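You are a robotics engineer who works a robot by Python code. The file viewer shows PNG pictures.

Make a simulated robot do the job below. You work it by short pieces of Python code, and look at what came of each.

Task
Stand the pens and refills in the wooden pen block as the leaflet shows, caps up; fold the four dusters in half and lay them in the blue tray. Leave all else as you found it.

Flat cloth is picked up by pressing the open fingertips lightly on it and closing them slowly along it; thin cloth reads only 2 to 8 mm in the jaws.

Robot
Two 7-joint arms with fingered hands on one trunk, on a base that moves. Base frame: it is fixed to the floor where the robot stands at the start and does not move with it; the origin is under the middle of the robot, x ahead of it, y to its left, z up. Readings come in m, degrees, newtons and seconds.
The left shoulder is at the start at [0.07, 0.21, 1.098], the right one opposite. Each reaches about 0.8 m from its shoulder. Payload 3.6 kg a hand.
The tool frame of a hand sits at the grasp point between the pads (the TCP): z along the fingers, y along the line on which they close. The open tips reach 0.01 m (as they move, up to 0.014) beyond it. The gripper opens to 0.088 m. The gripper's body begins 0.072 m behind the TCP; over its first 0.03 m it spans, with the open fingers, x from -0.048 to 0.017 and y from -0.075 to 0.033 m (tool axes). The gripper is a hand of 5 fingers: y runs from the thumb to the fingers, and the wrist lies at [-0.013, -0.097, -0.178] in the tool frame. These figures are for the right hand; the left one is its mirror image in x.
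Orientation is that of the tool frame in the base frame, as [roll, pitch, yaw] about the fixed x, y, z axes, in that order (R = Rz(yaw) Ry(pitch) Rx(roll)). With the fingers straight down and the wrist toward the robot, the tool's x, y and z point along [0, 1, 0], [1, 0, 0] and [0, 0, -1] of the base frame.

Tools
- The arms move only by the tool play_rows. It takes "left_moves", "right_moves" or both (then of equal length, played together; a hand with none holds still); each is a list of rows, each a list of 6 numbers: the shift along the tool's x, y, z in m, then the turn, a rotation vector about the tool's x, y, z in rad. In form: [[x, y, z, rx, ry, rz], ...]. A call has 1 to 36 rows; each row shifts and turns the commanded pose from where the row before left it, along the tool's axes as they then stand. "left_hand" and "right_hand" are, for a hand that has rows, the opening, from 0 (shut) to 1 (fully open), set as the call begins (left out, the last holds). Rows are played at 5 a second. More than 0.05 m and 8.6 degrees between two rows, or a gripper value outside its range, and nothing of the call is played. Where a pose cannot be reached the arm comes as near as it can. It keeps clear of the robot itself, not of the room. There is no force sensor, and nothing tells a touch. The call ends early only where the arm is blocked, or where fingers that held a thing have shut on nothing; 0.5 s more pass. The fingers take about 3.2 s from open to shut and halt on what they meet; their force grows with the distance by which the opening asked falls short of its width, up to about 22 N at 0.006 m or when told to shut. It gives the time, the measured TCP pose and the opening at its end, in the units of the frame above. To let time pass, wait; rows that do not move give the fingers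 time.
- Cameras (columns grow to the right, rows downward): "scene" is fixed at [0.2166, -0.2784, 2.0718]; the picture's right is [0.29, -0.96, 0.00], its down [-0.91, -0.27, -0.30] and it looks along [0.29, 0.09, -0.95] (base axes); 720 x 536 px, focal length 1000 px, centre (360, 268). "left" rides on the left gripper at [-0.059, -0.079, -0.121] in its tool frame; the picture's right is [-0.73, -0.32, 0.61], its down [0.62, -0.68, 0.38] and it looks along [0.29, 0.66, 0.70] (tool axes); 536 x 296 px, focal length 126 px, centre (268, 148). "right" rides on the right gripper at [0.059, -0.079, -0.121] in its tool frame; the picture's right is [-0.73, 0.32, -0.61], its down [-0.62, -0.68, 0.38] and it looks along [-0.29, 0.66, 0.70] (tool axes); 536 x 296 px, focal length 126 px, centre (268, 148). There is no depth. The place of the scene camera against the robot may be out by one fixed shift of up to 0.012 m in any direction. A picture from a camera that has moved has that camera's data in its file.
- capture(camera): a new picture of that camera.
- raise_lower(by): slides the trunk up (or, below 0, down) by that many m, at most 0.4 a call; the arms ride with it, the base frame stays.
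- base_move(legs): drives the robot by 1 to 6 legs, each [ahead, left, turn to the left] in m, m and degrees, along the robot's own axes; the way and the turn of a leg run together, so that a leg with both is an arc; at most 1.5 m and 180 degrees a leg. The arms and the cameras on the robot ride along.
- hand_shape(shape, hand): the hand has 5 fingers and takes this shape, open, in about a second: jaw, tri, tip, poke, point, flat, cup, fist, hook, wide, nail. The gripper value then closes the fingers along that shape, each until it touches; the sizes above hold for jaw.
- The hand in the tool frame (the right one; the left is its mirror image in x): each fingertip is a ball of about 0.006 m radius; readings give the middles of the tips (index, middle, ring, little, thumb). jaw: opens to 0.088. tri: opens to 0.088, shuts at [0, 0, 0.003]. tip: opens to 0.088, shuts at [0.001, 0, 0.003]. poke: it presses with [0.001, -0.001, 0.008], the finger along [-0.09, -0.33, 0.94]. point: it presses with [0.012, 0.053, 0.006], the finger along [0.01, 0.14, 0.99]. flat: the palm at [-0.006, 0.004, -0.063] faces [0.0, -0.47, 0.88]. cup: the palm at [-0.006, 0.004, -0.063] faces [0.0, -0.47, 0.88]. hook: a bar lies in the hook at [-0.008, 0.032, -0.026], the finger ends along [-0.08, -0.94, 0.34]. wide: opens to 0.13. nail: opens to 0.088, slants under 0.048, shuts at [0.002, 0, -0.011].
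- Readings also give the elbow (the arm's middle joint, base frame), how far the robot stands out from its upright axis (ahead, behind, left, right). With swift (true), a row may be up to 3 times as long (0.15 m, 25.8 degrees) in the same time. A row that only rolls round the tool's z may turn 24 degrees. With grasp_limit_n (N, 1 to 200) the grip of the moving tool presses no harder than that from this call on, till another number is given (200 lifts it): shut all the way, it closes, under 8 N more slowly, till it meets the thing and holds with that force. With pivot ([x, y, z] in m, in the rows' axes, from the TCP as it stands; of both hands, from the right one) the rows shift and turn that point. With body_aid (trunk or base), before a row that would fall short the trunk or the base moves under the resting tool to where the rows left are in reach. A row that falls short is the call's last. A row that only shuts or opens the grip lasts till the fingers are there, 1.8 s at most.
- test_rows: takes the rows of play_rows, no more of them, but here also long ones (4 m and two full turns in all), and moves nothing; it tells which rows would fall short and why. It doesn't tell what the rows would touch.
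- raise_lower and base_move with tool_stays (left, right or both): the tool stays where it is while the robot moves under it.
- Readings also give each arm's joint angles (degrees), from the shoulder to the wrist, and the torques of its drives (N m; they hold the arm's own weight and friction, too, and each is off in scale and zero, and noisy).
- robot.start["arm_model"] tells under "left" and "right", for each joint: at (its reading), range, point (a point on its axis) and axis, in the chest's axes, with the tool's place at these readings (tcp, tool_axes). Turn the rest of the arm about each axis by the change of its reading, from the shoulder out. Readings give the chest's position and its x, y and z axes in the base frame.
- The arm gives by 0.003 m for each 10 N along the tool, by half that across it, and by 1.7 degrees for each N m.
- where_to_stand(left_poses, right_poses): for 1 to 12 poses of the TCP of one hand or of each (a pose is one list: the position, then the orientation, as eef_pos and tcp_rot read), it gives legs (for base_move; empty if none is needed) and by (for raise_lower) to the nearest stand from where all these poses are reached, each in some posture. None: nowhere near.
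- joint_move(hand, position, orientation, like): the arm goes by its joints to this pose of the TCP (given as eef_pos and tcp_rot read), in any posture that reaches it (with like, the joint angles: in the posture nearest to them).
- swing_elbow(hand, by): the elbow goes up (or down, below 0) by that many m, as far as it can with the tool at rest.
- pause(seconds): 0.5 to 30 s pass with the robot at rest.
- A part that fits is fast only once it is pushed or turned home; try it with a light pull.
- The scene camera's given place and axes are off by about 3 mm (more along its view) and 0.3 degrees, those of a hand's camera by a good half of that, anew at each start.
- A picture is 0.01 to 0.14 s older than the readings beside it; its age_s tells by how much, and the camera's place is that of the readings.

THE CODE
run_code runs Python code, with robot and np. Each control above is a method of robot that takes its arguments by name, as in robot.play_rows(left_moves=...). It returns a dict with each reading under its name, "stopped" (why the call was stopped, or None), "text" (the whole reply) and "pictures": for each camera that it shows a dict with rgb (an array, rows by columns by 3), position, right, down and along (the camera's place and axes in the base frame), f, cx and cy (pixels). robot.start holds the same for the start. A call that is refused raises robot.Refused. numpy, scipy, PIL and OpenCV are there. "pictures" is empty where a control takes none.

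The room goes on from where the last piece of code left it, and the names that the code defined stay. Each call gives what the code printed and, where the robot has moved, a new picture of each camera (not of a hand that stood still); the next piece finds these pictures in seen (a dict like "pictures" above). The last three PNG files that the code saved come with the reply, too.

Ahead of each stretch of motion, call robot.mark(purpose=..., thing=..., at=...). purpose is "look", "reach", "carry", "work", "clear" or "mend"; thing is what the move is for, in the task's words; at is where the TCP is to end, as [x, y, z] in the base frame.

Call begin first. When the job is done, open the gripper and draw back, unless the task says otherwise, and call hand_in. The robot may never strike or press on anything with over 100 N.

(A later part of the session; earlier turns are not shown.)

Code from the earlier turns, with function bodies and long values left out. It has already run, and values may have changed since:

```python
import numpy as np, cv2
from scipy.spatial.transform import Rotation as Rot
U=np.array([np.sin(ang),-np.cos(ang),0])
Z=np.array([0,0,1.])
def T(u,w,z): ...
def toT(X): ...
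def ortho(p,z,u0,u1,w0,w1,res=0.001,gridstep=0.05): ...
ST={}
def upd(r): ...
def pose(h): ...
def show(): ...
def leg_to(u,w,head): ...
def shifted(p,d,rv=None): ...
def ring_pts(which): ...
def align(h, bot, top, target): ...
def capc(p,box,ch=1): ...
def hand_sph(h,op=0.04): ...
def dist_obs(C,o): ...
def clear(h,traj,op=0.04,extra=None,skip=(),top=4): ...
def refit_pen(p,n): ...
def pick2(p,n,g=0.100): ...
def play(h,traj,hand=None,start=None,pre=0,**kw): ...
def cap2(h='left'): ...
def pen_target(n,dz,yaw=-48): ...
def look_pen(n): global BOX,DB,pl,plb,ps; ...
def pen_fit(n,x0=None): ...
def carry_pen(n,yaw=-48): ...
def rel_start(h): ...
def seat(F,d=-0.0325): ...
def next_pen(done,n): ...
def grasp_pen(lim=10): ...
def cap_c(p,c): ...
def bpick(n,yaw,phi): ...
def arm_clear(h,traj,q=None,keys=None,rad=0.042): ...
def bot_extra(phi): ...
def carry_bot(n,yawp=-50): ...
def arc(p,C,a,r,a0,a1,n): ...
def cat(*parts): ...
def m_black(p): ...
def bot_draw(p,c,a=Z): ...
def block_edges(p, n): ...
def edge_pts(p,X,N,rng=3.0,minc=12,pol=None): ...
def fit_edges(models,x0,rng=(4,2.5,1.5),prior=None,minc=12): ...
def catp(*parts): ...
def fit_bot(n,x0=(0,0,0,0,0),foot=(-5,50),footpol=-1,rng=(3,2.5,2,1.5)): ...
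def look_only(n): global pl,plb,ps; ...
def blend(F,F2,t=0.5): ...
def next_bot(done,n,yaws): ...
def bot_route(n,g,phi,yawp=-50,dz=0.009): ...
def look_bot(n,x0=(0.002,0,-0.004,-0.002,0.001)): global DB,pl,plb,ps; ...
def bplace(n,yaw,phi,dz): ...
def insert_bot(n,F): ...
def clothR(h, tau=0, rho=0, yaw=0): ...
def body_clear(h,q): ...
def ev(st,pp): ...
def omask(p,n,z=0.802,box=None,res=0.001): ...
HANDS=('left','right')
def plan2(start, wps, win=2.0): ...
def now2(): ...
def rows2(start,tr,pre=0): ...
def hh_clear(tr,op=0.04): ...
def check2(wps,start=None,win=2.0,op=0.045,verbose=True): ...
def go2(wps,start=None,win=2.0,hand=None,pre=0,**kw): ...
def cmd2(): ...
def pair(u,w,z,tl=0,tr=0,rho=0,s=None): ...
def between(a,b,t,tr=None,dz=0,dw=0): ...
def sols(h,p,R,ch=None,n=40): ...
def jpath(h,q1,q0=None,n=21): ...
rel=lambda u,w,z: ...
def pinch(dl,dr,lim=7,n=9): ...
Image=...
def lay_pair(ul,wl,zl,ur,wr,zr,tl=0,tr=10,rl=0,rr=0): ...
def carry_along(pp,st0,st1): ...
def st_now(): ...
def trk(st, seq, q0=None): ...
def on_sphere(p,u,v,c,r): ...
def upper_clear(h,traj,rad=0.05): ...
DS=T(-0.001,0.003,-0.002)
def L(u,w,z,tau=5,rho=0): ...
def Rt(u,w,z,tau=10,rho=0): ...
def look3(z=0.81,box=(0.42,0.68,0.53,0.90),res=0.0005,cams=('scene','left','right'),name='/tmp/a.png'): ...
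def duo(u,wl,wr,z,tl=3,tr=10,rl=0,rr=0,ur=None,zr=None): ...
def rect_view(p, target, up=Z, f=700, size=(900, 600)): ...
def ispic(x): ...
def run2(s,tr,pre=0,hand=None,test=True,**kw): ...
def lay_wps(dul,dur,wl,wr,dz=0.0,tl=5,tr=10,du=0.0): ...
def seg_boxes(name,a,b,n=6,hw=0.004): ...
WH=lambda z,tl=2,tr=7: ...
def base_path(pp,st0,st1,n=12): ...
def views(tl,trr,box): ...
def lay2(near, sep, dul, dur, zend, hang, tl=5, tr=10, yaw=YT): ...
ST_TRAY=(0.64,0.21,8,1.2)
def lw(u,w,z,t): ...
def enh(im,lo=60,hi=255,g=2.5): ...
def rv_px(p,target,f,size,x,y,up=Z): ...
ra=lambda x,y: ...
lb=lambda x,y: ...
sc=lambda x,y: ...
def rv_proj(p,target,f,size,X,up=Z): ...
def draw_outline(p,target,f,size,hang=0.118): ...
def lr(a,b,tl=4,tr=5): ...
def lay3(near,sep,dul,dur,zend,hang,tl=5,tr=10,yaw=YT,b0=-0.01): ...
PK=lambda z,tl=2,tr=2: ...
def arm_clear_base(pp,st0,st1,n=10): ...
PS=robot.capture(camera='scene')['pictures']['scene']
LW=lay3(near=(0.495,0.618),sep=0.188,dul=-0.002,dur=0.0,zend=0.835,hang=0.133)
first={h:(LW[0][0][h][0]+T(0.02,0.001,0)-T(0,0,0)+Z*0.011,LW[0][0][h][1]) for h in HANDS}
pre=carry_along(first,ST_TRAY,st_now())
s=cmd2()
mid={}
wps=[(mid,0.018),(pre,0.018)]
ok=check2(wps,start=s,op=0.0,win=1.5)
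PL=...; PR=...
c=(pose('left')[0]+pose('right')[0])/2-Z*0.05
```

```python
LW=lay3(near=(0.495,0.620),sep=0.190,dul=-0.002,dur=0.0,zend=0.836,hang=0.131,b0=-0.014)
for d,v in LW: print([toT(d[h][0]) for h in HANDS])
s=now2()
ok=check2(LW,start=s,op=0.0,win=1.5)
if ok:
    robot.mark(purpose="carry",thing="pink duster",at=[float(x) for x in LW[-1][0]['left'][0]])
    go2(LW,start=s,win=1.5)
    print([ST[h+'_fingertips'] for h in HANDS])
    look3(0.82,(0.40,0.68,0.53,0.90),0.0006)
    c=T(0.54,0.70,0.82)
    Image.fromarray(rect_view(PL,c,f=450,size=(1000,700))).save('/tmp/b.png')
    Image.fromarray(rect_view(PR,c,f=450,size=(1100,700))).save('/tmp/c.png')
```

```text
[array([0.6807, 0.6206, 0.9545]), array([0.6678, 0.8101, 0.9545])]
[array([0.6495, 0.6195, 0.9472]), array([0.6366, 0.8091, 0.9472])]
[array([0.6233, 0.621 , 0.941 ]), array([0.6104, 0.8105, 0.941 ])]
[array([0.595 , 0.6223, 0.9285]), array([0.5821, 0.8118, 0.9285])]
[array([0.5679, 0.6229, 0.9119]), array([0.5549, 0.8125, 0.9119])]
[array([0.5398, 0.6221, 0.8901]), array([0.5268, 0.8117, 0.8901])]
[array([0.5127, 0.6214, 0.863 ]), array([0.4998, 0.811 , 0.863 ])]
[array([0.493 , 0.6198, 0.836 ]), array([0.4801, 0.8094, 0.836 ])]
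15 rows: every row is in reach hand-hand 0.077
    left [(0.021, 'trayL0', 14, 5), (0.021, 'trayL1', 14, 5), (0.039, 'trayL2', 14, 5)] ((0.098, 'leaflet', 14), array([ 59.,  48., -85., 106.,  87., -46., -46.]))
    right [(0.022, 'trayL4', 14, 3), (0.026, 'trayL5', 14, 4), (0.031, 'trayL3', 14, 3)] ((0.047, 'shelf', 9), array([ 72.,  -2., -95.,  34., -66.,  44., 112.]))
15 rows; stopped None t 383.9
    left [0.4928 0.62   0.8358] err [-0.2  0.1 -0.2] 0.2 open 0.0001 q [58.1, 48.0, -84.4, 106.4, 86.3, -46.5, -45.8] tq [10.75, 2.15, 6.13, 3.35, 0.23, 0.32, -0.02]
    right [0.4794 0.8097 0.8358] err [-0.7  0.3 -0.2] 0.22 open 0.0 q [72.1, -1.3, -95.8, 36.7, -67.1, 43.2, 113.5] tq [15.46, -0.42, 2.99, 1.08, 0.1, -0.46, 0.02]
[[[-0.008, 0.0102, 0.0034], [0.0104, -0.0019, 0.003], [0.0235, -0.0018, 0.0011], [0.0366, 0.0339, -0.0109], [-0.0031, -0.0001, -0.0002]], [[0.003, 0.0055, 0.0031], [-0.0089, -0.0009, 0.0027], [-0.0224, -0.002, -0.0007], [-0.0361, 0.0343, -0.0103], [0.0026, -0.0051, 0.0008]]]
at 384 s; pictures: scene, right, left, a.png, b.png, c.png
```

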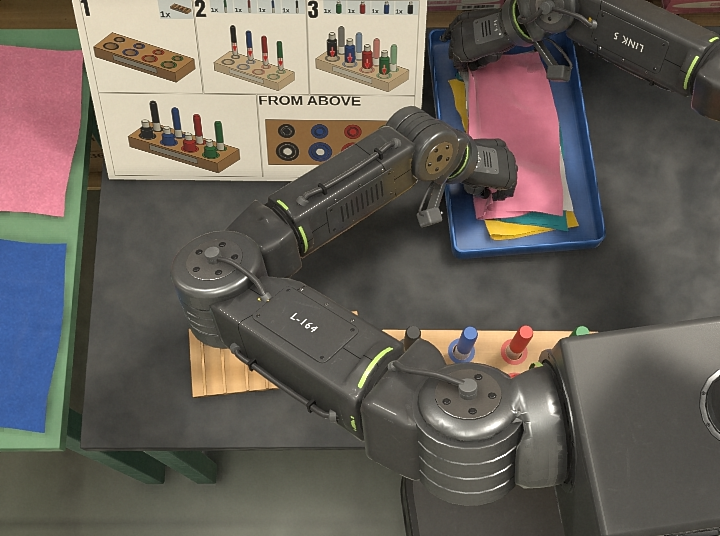

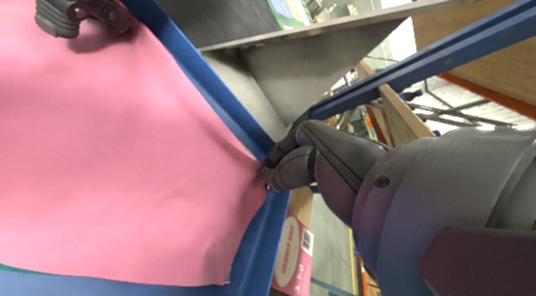

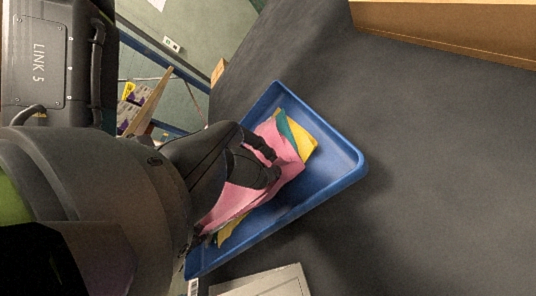

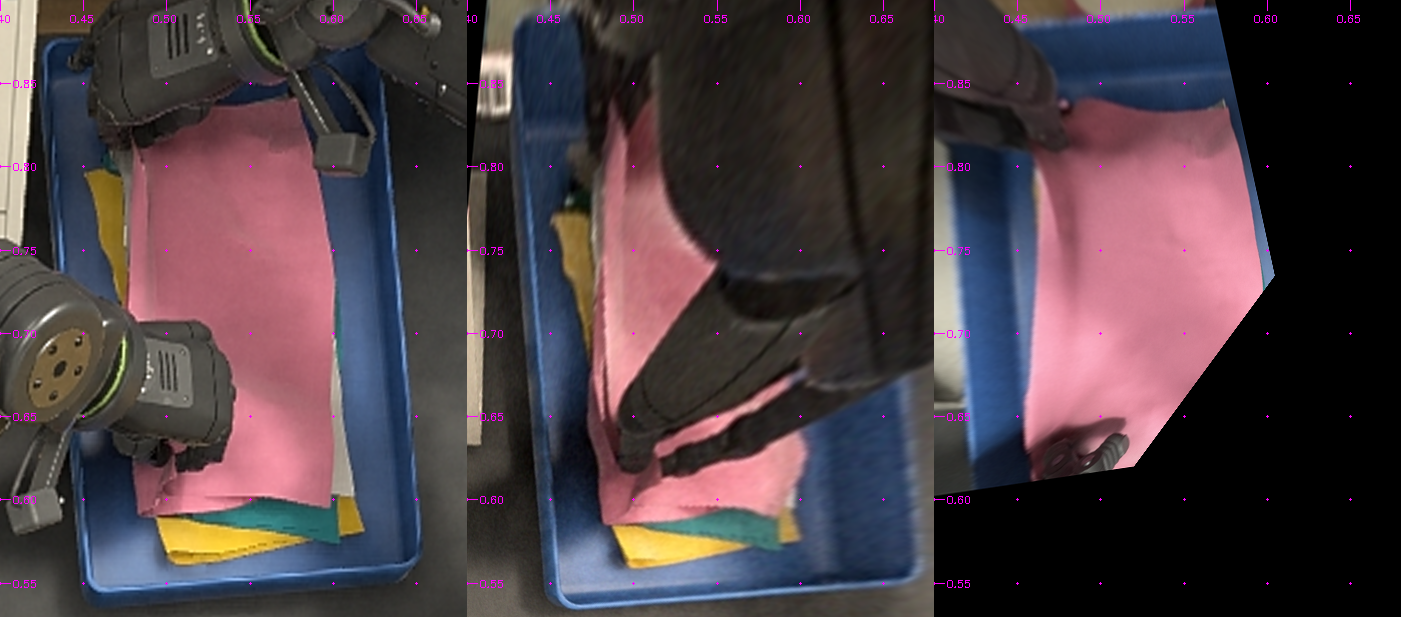

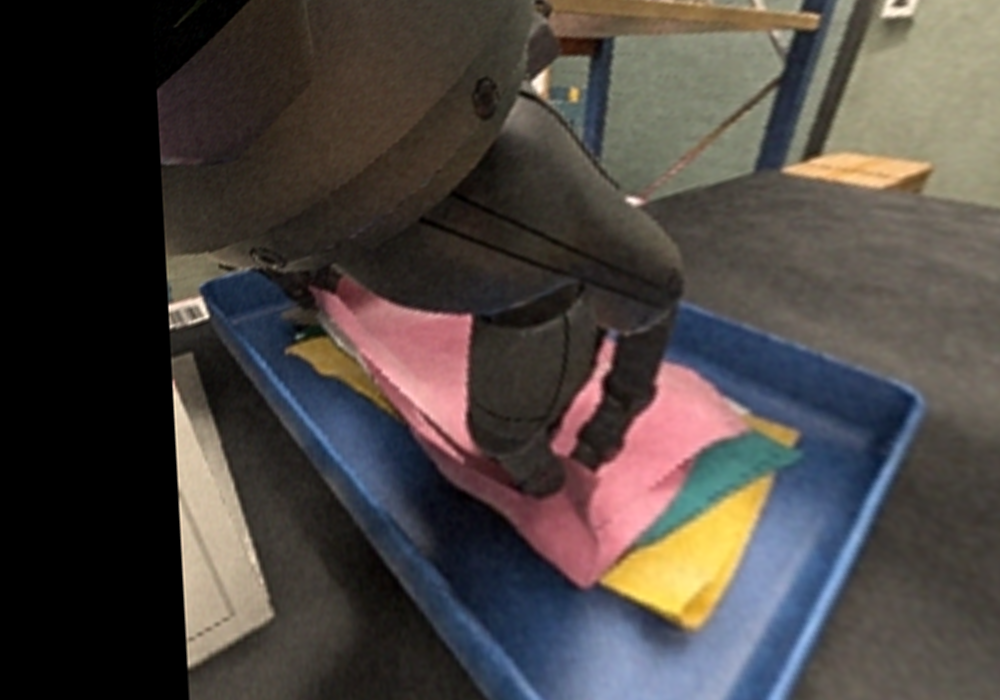

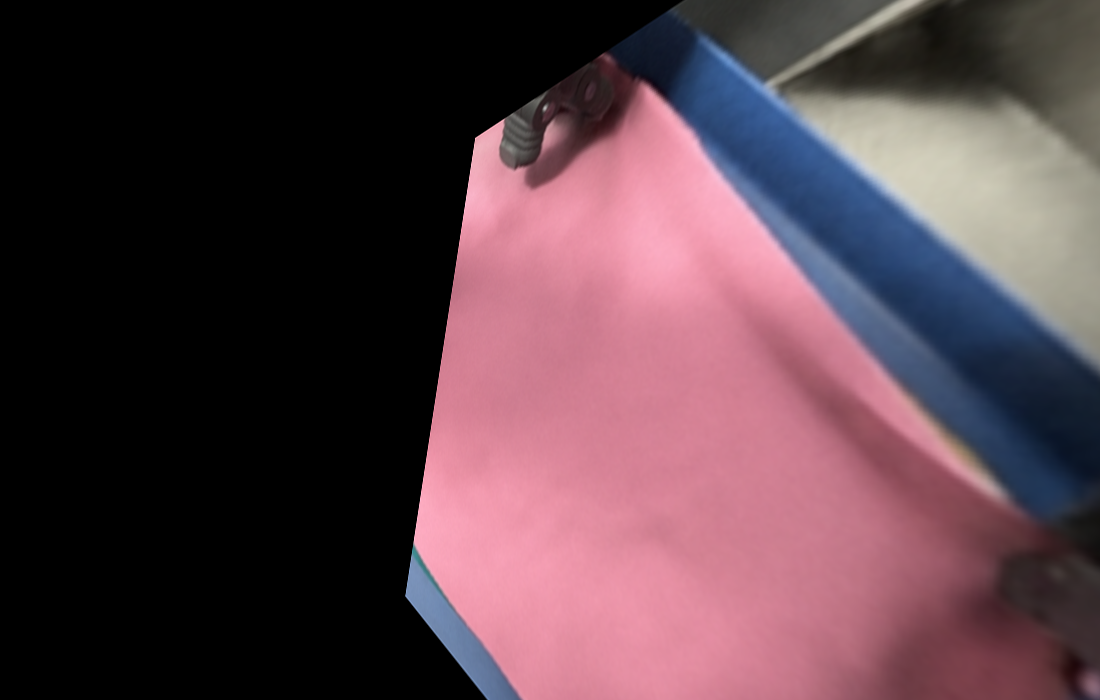

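```python
s=cmd2()
du={'left':0.0,'right':0.01}
w1={h:(s[h][0]+Z*0.008+U*du[h]*0.2,s[h][1]) for h in HANDS}
w2={h:(s[h][0]+Z*0.034+U*du[h],s[h][1]) for h in HANDS}
wps=[(w1,0.005),(w2,0.012)]
ok=check2(wps,start=s,op=0.026,win=1.5)
if ok:
    robot.mark(purpose="clear",thing="pink duster",at=[float(x) for x in w2['left'][0]])
    go2(wps,start=s,win=1.5,pre=4,hand=0.026/0.088)
    print([ST[h+'_fingertips'] for h in HANDS])
    look3(0.82,(0.40,0.68,0.53,0.90),0.0006)
    Image.fromarray(rect_view(PL,T(0.5,0.66,0.83),f=550,size=(1000,700))).save('/tmp/b.png')
    Image.fromarray(rect_view(PR,T(0.5,0.74,0.83),f=450,size=(1100,700))).save('/tmp/c.png')
```

```text
6 rows: every row is in reach hand-hand 0.078
    left [(0.011, 'trayL1', 0, 2), (0.013, 'trayL0', 0, 2), (0.032, 'trayL2', 0, 2)] ((0.098, 'leaflet', 0), array([ 61.,  49., -83., 110.,  88., -50., -43.]))
    right [(0.012, 'trayL4', 0, 1), (0.017, 'trayL5', 0, 1), (0.027, 'trayL3', 0, 3)] ((0.049, 'shelf', 0), array([ 76.,   4., -97.,  46., -68.,  44., 119.]))
10 rows; stopped None t 387.1
    left [0.493  0.6193 0.8696] err [-0.  -0.5 -0.4] 0.2 open 0.026 q [60.9, 49.6, -82.6, 110.2, 87.3, -49.8, -42.6] tq [11.25, 2.93, 6.43, 3.1, 0.17, 0.31, -0.03]
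    right [0.4898 0.8089 0.8698] err [-0.3 -0.6 -0.2] 0.22 open 0.0262 q [76.7, 4.4, -97.5, 47.7, -68.7, 43.1, 120.8] tq [15.74, -0.19, 4.04, 0.4, 0.25, -0.26, 0.0]
[[[-0.0048, 0.0185, 0.0037], [0.0094, 0.0189, 0.0032], [0.023, 0.0186, 0.0005], [0.0361, 0.0212, -0.0092], [-0.0002, -0.0195, 0.0018]], [[0.0051, 0.0191, 0.0034], [-0.0089, 0.0192, 0.0027], [-0.023, 0.0189, 0.0], [-0.0363, 0.0205, -0.0096], [0.0007, -0.02, 0.0028]]]
at 387 s; pictures: scene, right, left, a.png, b.png, c.png
```

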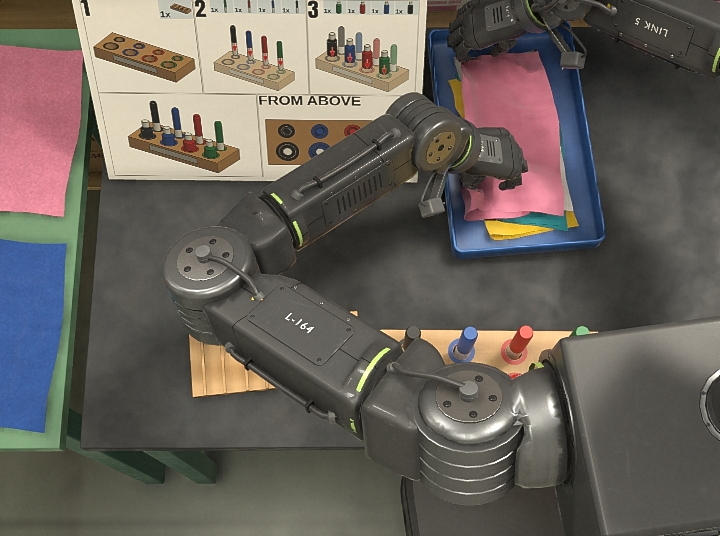

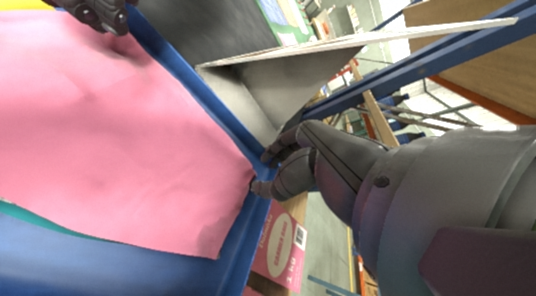

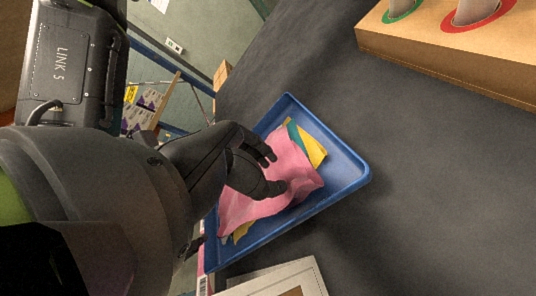

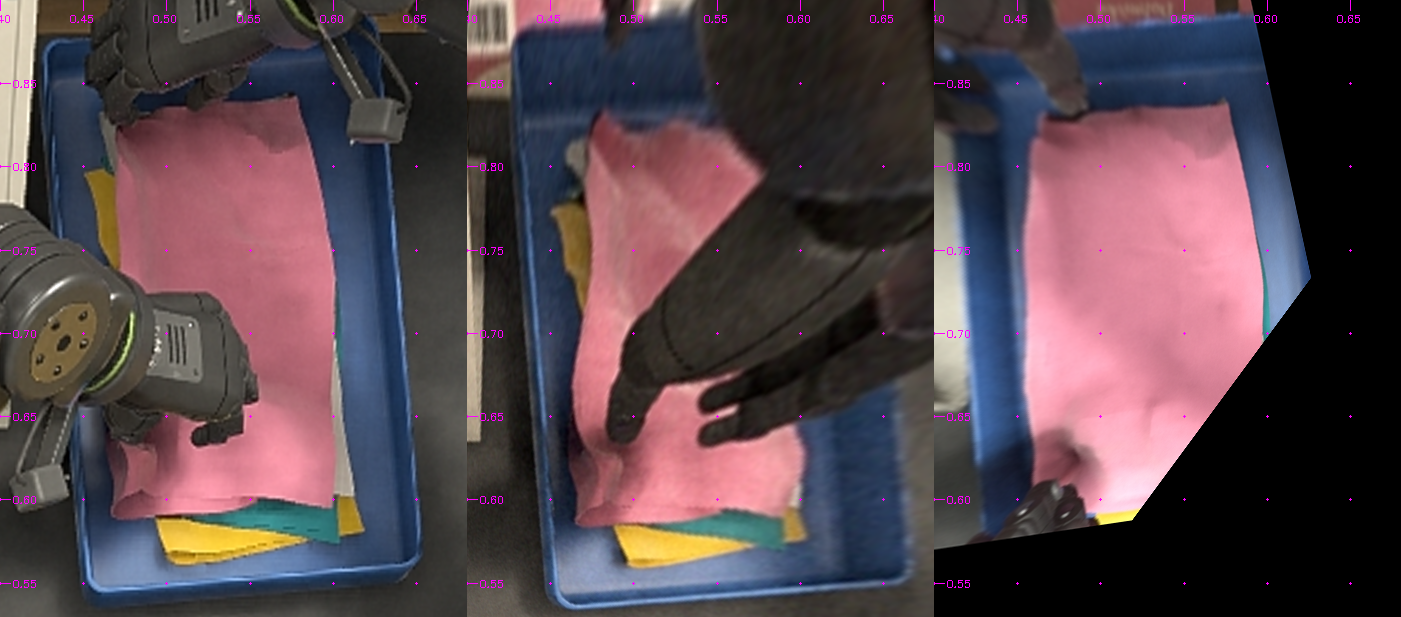

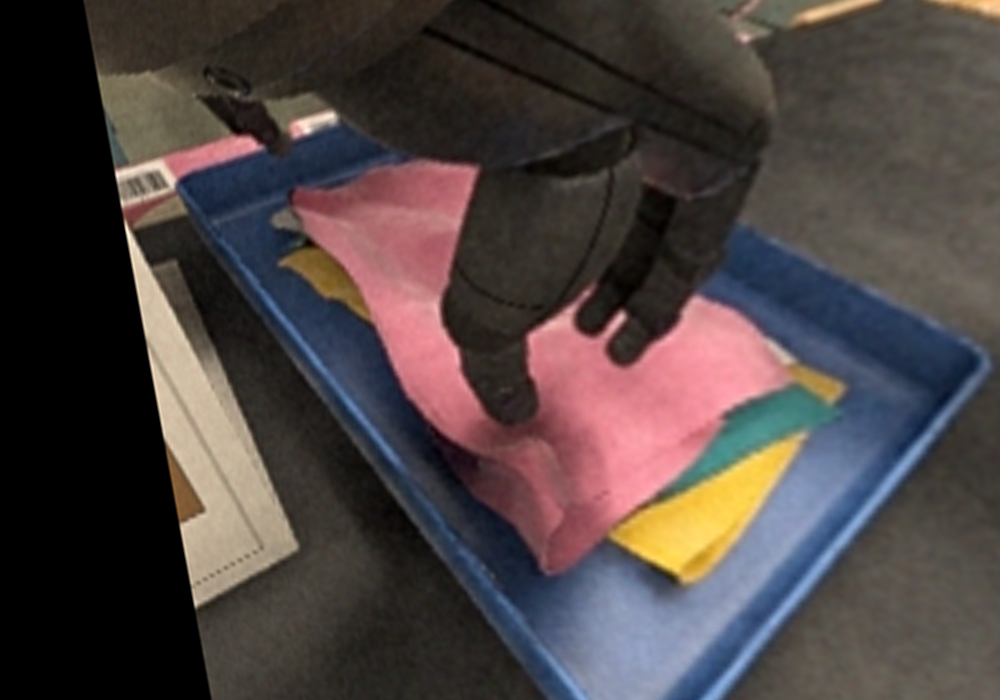

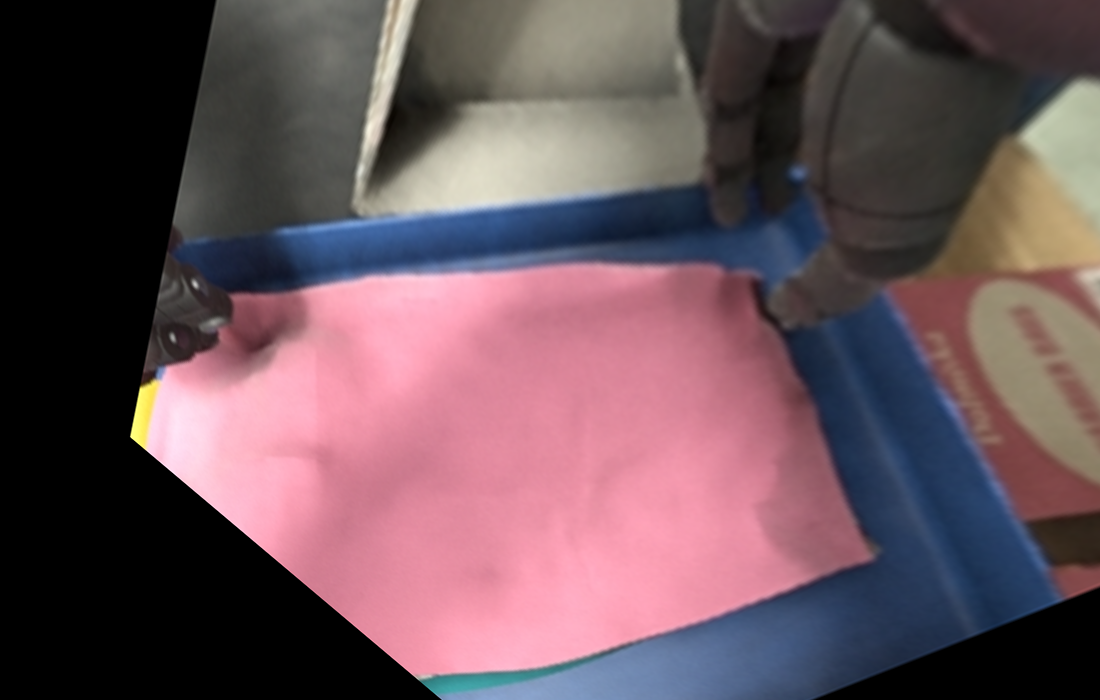

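```python
s=cmd2()
print(toT(np.array(PS['position'])))
w1={'left':(T(0.495,0.612,0.93),clothR('left',5,0,4.5)),'right':(T(0.525,0.80,0.93),clothR('right',10,0,4.5))}
w2={'left':(T(0.46,0.57,1.01),clothR('left',5,0,15)),'right':(T(0.64,0.76,1.00),clothR('right',10,0,-5))}
w3={'left':(T(0.39,0.53,1.05),clothR('left',5,0,30)),'right':(T(0.77,0.68,1.04),clothR('right',10,0,-20))}
WB=[(w1,0.03),(w2,0.04),(w3,0.04)]
ok=check2(WB,start=s,op=0.06,win=2.0)
tr=plan2(s,WB,2.0)
for h in HANDS:
    print(h,clear(h,tr[h],0.088,skip=('table',),top=3))
print(robot.test_rows(**rows2(s,tr))['text'][:800])
```

```text
[0.329  0.1272 2.0718]
12 rows: every row is in reach hand-hand 0.085
    left [(0.031, 'trayL1', 0, 2), (0.032, 'trayL0', 0, 2), (0.044, 'trayL2', 0, 2)] ((0.119, 'leaflet', 0), array([ 76.,  85., -69., 140.,  99., -58., -15.]))
    right [(0.033, 'trayL4', 0, 0), (0.036, 'shelf', 0, 20), (0.037, 'trayL5', 0, 1)] ((0.05, 'shelf', 0), array([ 110.,   70., -110.,  126.,  -89.,   47.,  170.]))
left [(0.031, 'trayL1', 0, 2), (0.032, 'trayL0', 0, 2), (0.044, 'trayL2', 0, 2)]
right [(0.03, 'trayL4', 0, 0), (0.033, 'trayL5', 0, 1), (0.036, 'shelf', 0, 20)]
every row is in reach
left fingertips at the last pose, as now bent (base frame): [[0.631, -0.237, 1.046], [0.64, -0.227, 1.047], [0.649, -0.217, 1.051], [0.659, -0.209, 1.063], [0.605, -0.207, 1.048]]
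right fingertips at the last pose, as now bent (base frame): [[0.87, -0.522, 1.036], [0.883, -0.522, 1.038], [0.897, -0.523, 1.044], [0.908, -0.522, 1.056], [0.872, -0.561, 1.038]]
at 387 s; pictures: scene
```

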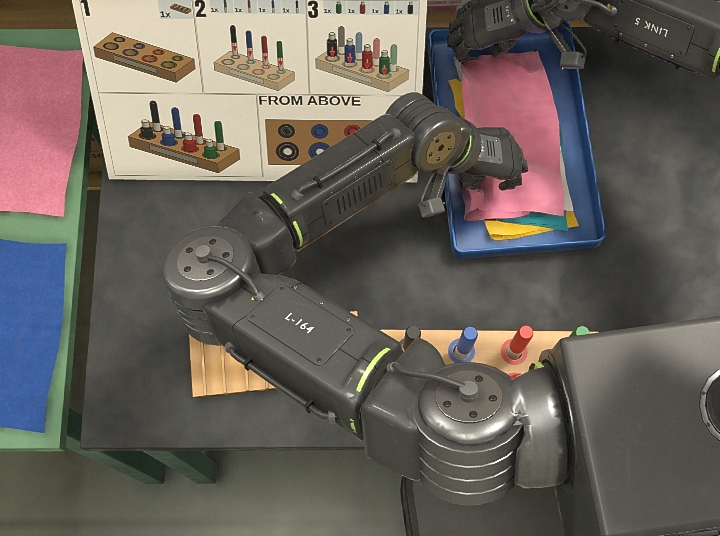

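```python
s=cmd2()
w1={'left':(T(0.497,0.614,0.93),clothR('left',5,0,4.5)),'right':(T(0.52,0.802,0.93),clothR('right',10,0,4.5))}
w2={'left':(T(0.51,0.595,1.00),clothR('left',5,0,4.5)),'right':(T(0.58,0.785,1.00),clothR('right',10,0,4.5))}
WB=[(w1,0.03),(w2,0.035)]
ok=check2(WB,start=s,op=0.088,win=2.0)
ST_END=(0.92,-0.08,8,1.2)
print(arm_clear_base(w2,st_now(),ST_END))
bp=base_path(w2,st_now(),ST_END)
for h in HANDS: print(h,clear(h,bp[h],0.088,skip=('table',),top=2))
if ok:
    robot.mark(purpose="clear",thing="pink duster",at=[float(x) for x in w2['left'][0]])
    go2(WB,start=s,win=2.0,hand=1.0)
    look3(0.82,(0.40,0.68,0.53,0.90),0.0006)
    Image.fromarray(rect_view(PL,T(0.54,0.70,0.82),f=650,size=(1000,700))).save('/tmp/b.png')
    Image.fromarray(rect_view(PR,T(0.54,0.70,0.82),f=650,size=(1100,700))).save('/tmp/c.png')
```

```text
7 rows: every row is in reach hand-hand 0.085
    left [(0.031, 'trayL1', 0, 2), (0.033, 'trayL0', 0, 2), (0.044, 'trayL2', 0, 2)] ((0.119, 'leaflet', 0), array([ 74.,  52., -76., 123.,  94., -61., -28.]))
    right [(0.03, 'trayL4', 0, 0), (0.033, 'trayL5', 0, 1), (0.036, 'shelf', 0, 20)] ((0.05, 'shelf', 0), array([ 92.,  28., -98.,  80., -69.,  48., 135.]))
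{'left': (0.164, 'pen_black', np.float64(0.3)), 'right': (0.061, 'shelf', np.float64(0.0))}
left [(0.058, 'pen_green', 6, 2), (0.09, 'pen_red', 5, 2)]
right [(0.059, 'shelf', 0, 20), (0.091, 'leaflet', 0, 4)]
7 rows; stopped None t 389.0
    left [0.5107 0.595  0.9998] err [ 0.7 -0.  -0.2] 0.15 open 0.0874 q [74.0, 52.2, -76.0, 123.7, 94.0, -60.6, -27.5] tq [11.07, 1.9, 6.64, 1.91, 0.19, 0.43, -0.03]
    right [0.5805 0.7847 1.0002] err [ 0.5 -0.3  0.2] 0.05 open 0.0878 q [92.6, 27.8, -98.2, 81.0, -69.7, 48.4, 135.6] tq [14.99, 0.49, 5.67, 0.25, 0.24, -0.32, 0.06]
at 389 s; pictures: scene, right, left, a.png, b.png, c.png
```

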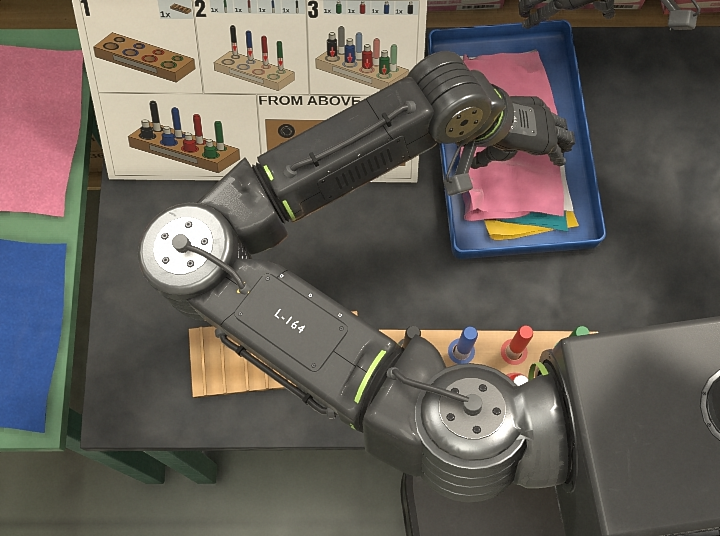

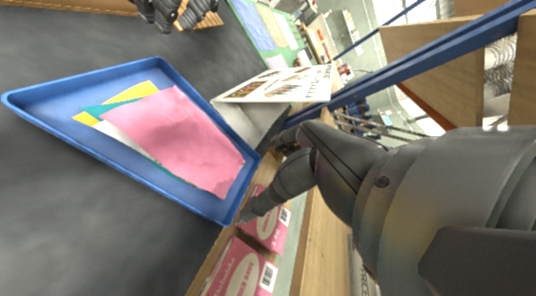

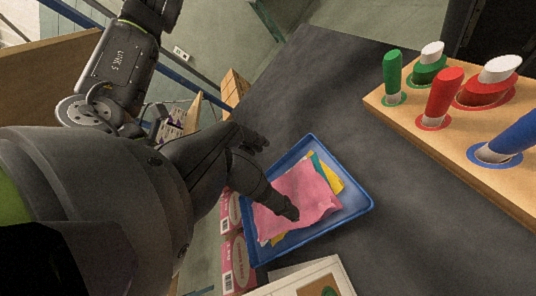

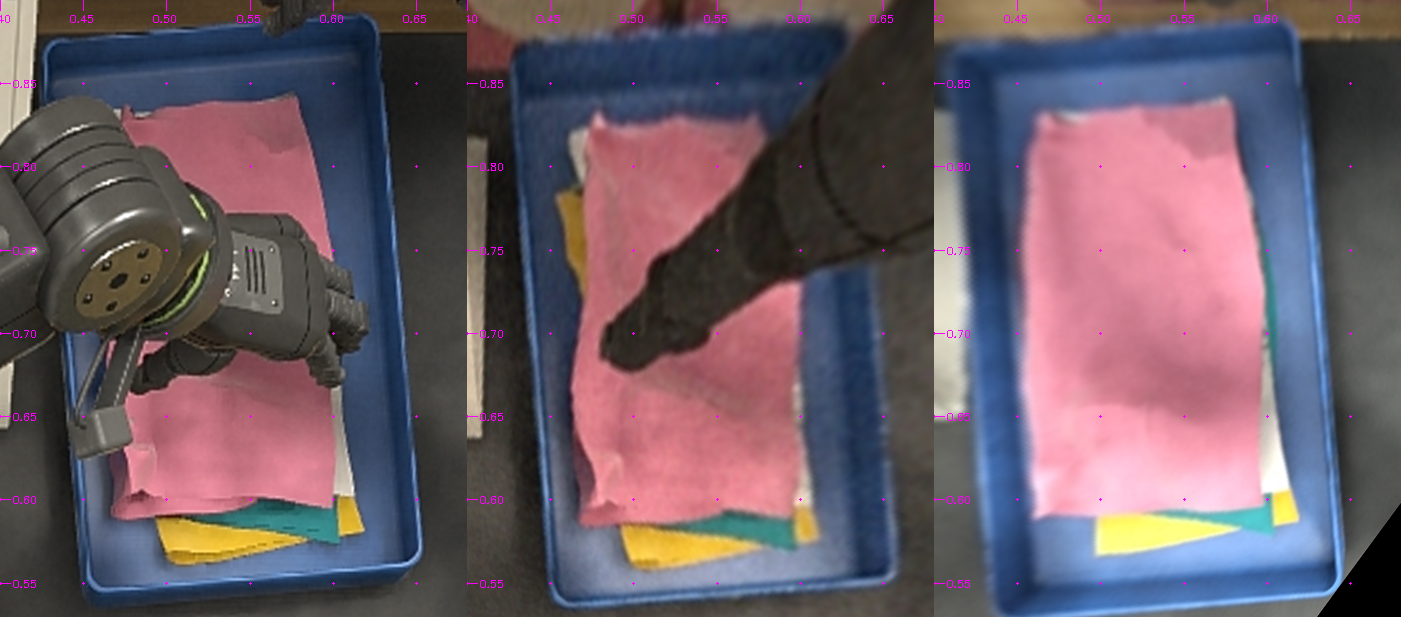

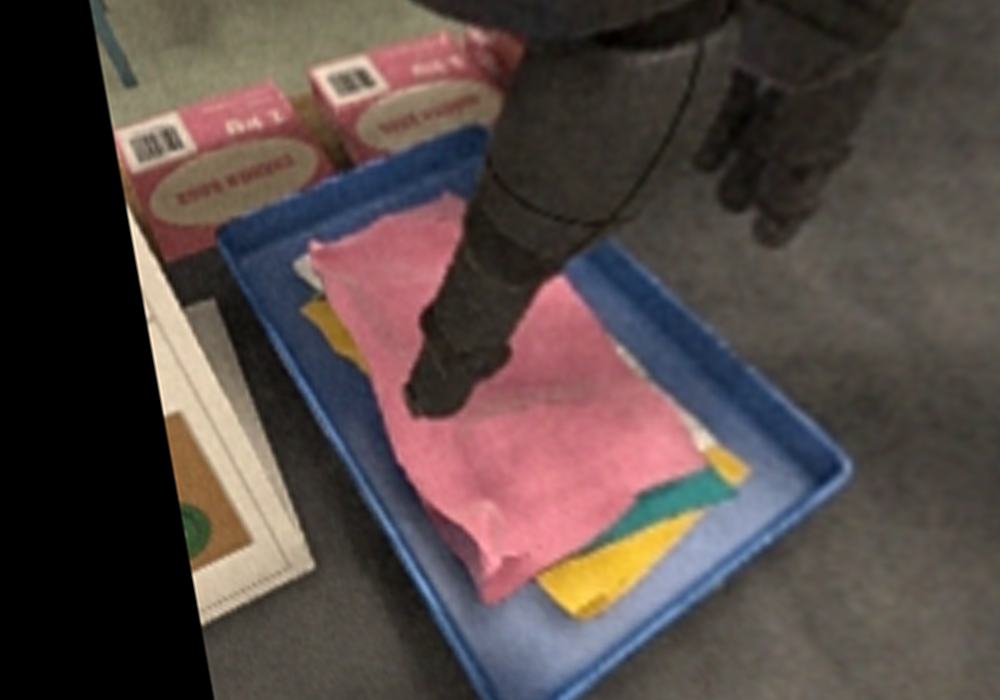

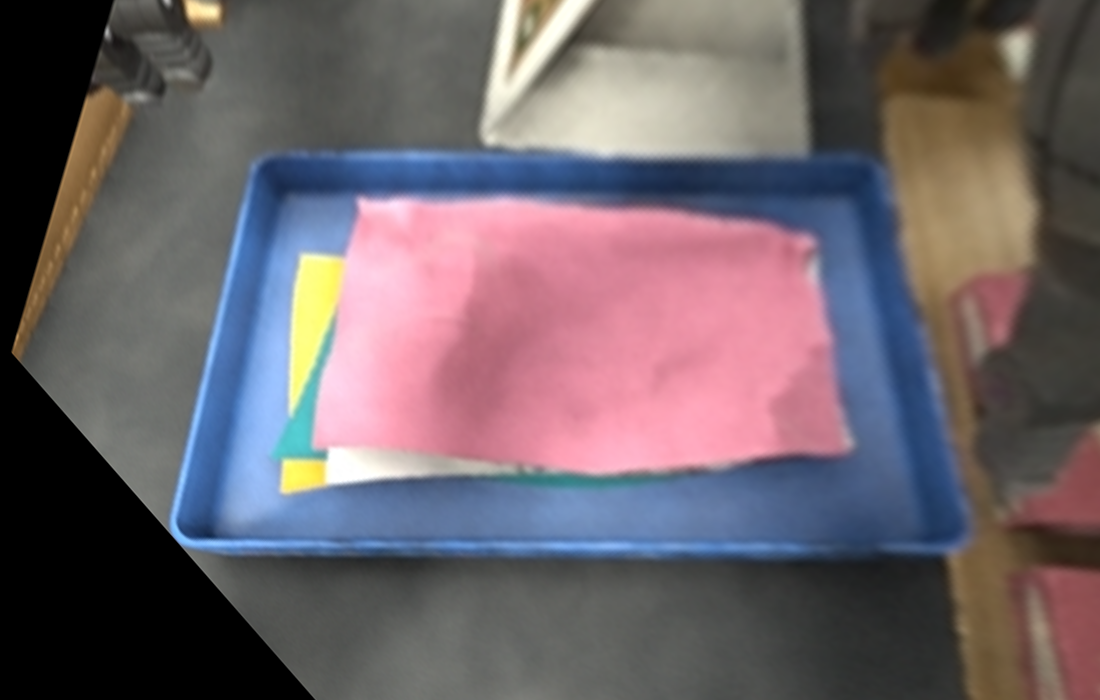

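```python
end=carry_along(now2(),st_now(),ST_END)
robot.mark(purpose="clear",thing="the table",at=[float(x) for x in end['left'][0]])
r=upd(robot.base_move(legs=[leg_to(*ST_END[:3])]));show()
PS=robot.capture(camera='scene')['pictures']['scene']
a=robot.start['pictures']['scene']['rgb'];b=PS['rgb']
Image.fromarray(np.hstack([a,b])).save('/tmp/a.png')
Image.fromarray(np.hstack([np.array(Image.fromarray(b[95:185,110:420]).resize((930,270),Image.LANCZOS)),np.array(Image.fromarray(b[318:426,365:615]).resize((625,270),Image.LANCZOS))])).save('/tmp/b.png')
Image.fromarray(ortho(shifted(PS,DS),0.818,0.40,0.68,0.53,0.90,res=0.0005)).save('/tmp/c.png')
```

```text
t 391.9 stopped None base [ 0.921 -0.076  7.55 ] chest z 1.2016
  left [0.7915 0.3121 1.0004] [179.9, -5.1, 21.2] open 0.0874 q [74.0, 52.3, -76.0, 123.7, 94.1, -60.7, -27.7] elbow [0.4528 0.1373 1.151 ]
  right [0.8627 0.5016 1.0009] [-180.0, 10.0, -158.9] open 0.0878 q [92.7, 27.9, -98.2, 81.1, -69.7, 48.4, 135.6] elbow [1.1991 0.32   1.211 ]
at 392 s; pictures: scene, right, left, a.png, b.png, c.png
```

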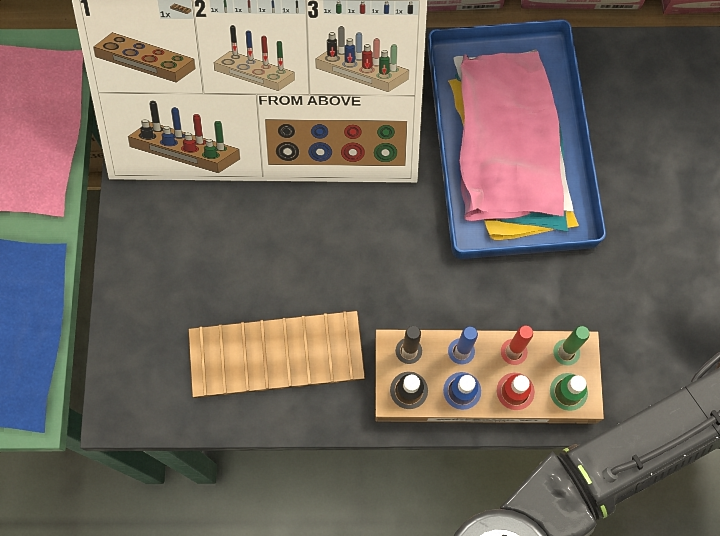

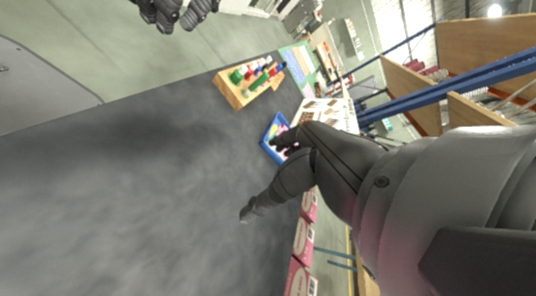

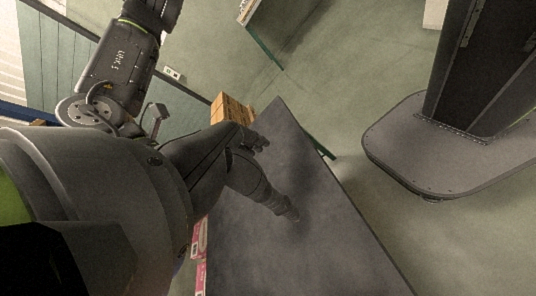

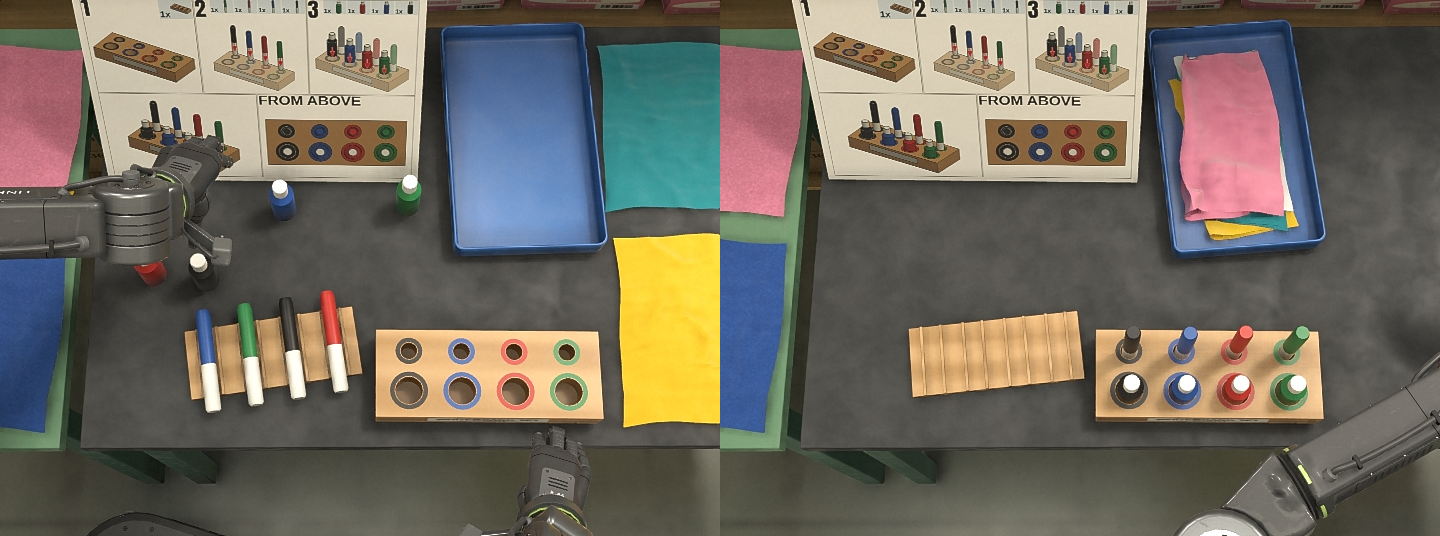

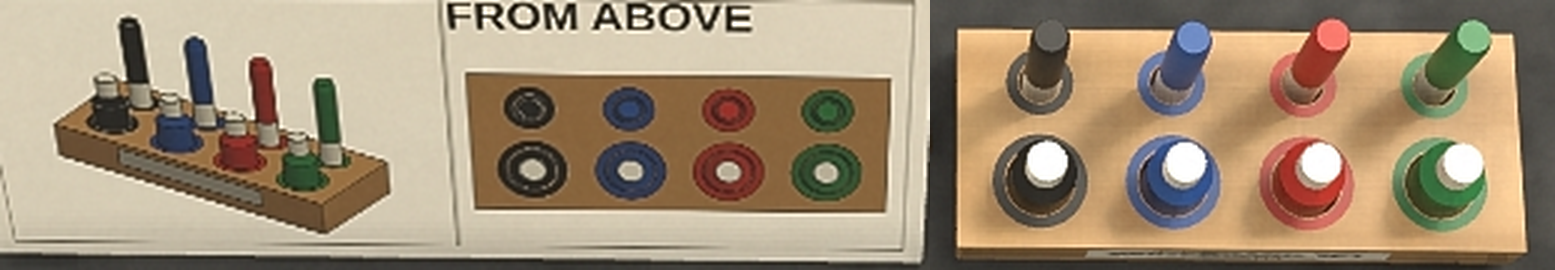

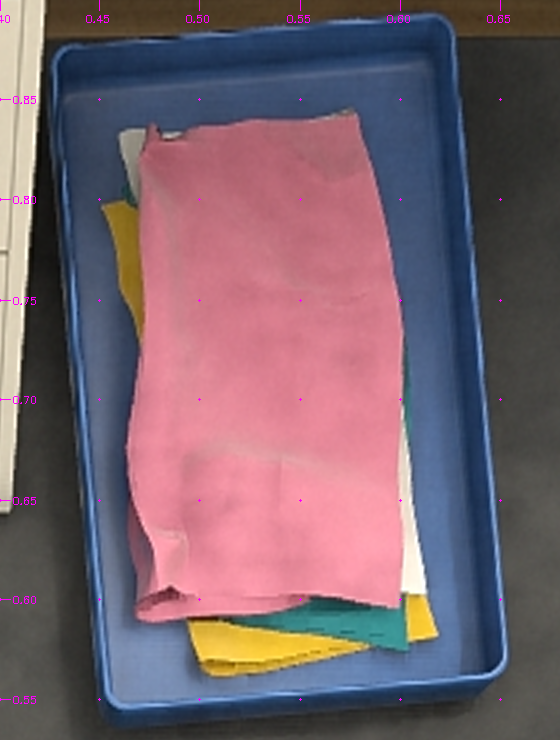

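Request:
hand_in()

```text
Handed in.
```

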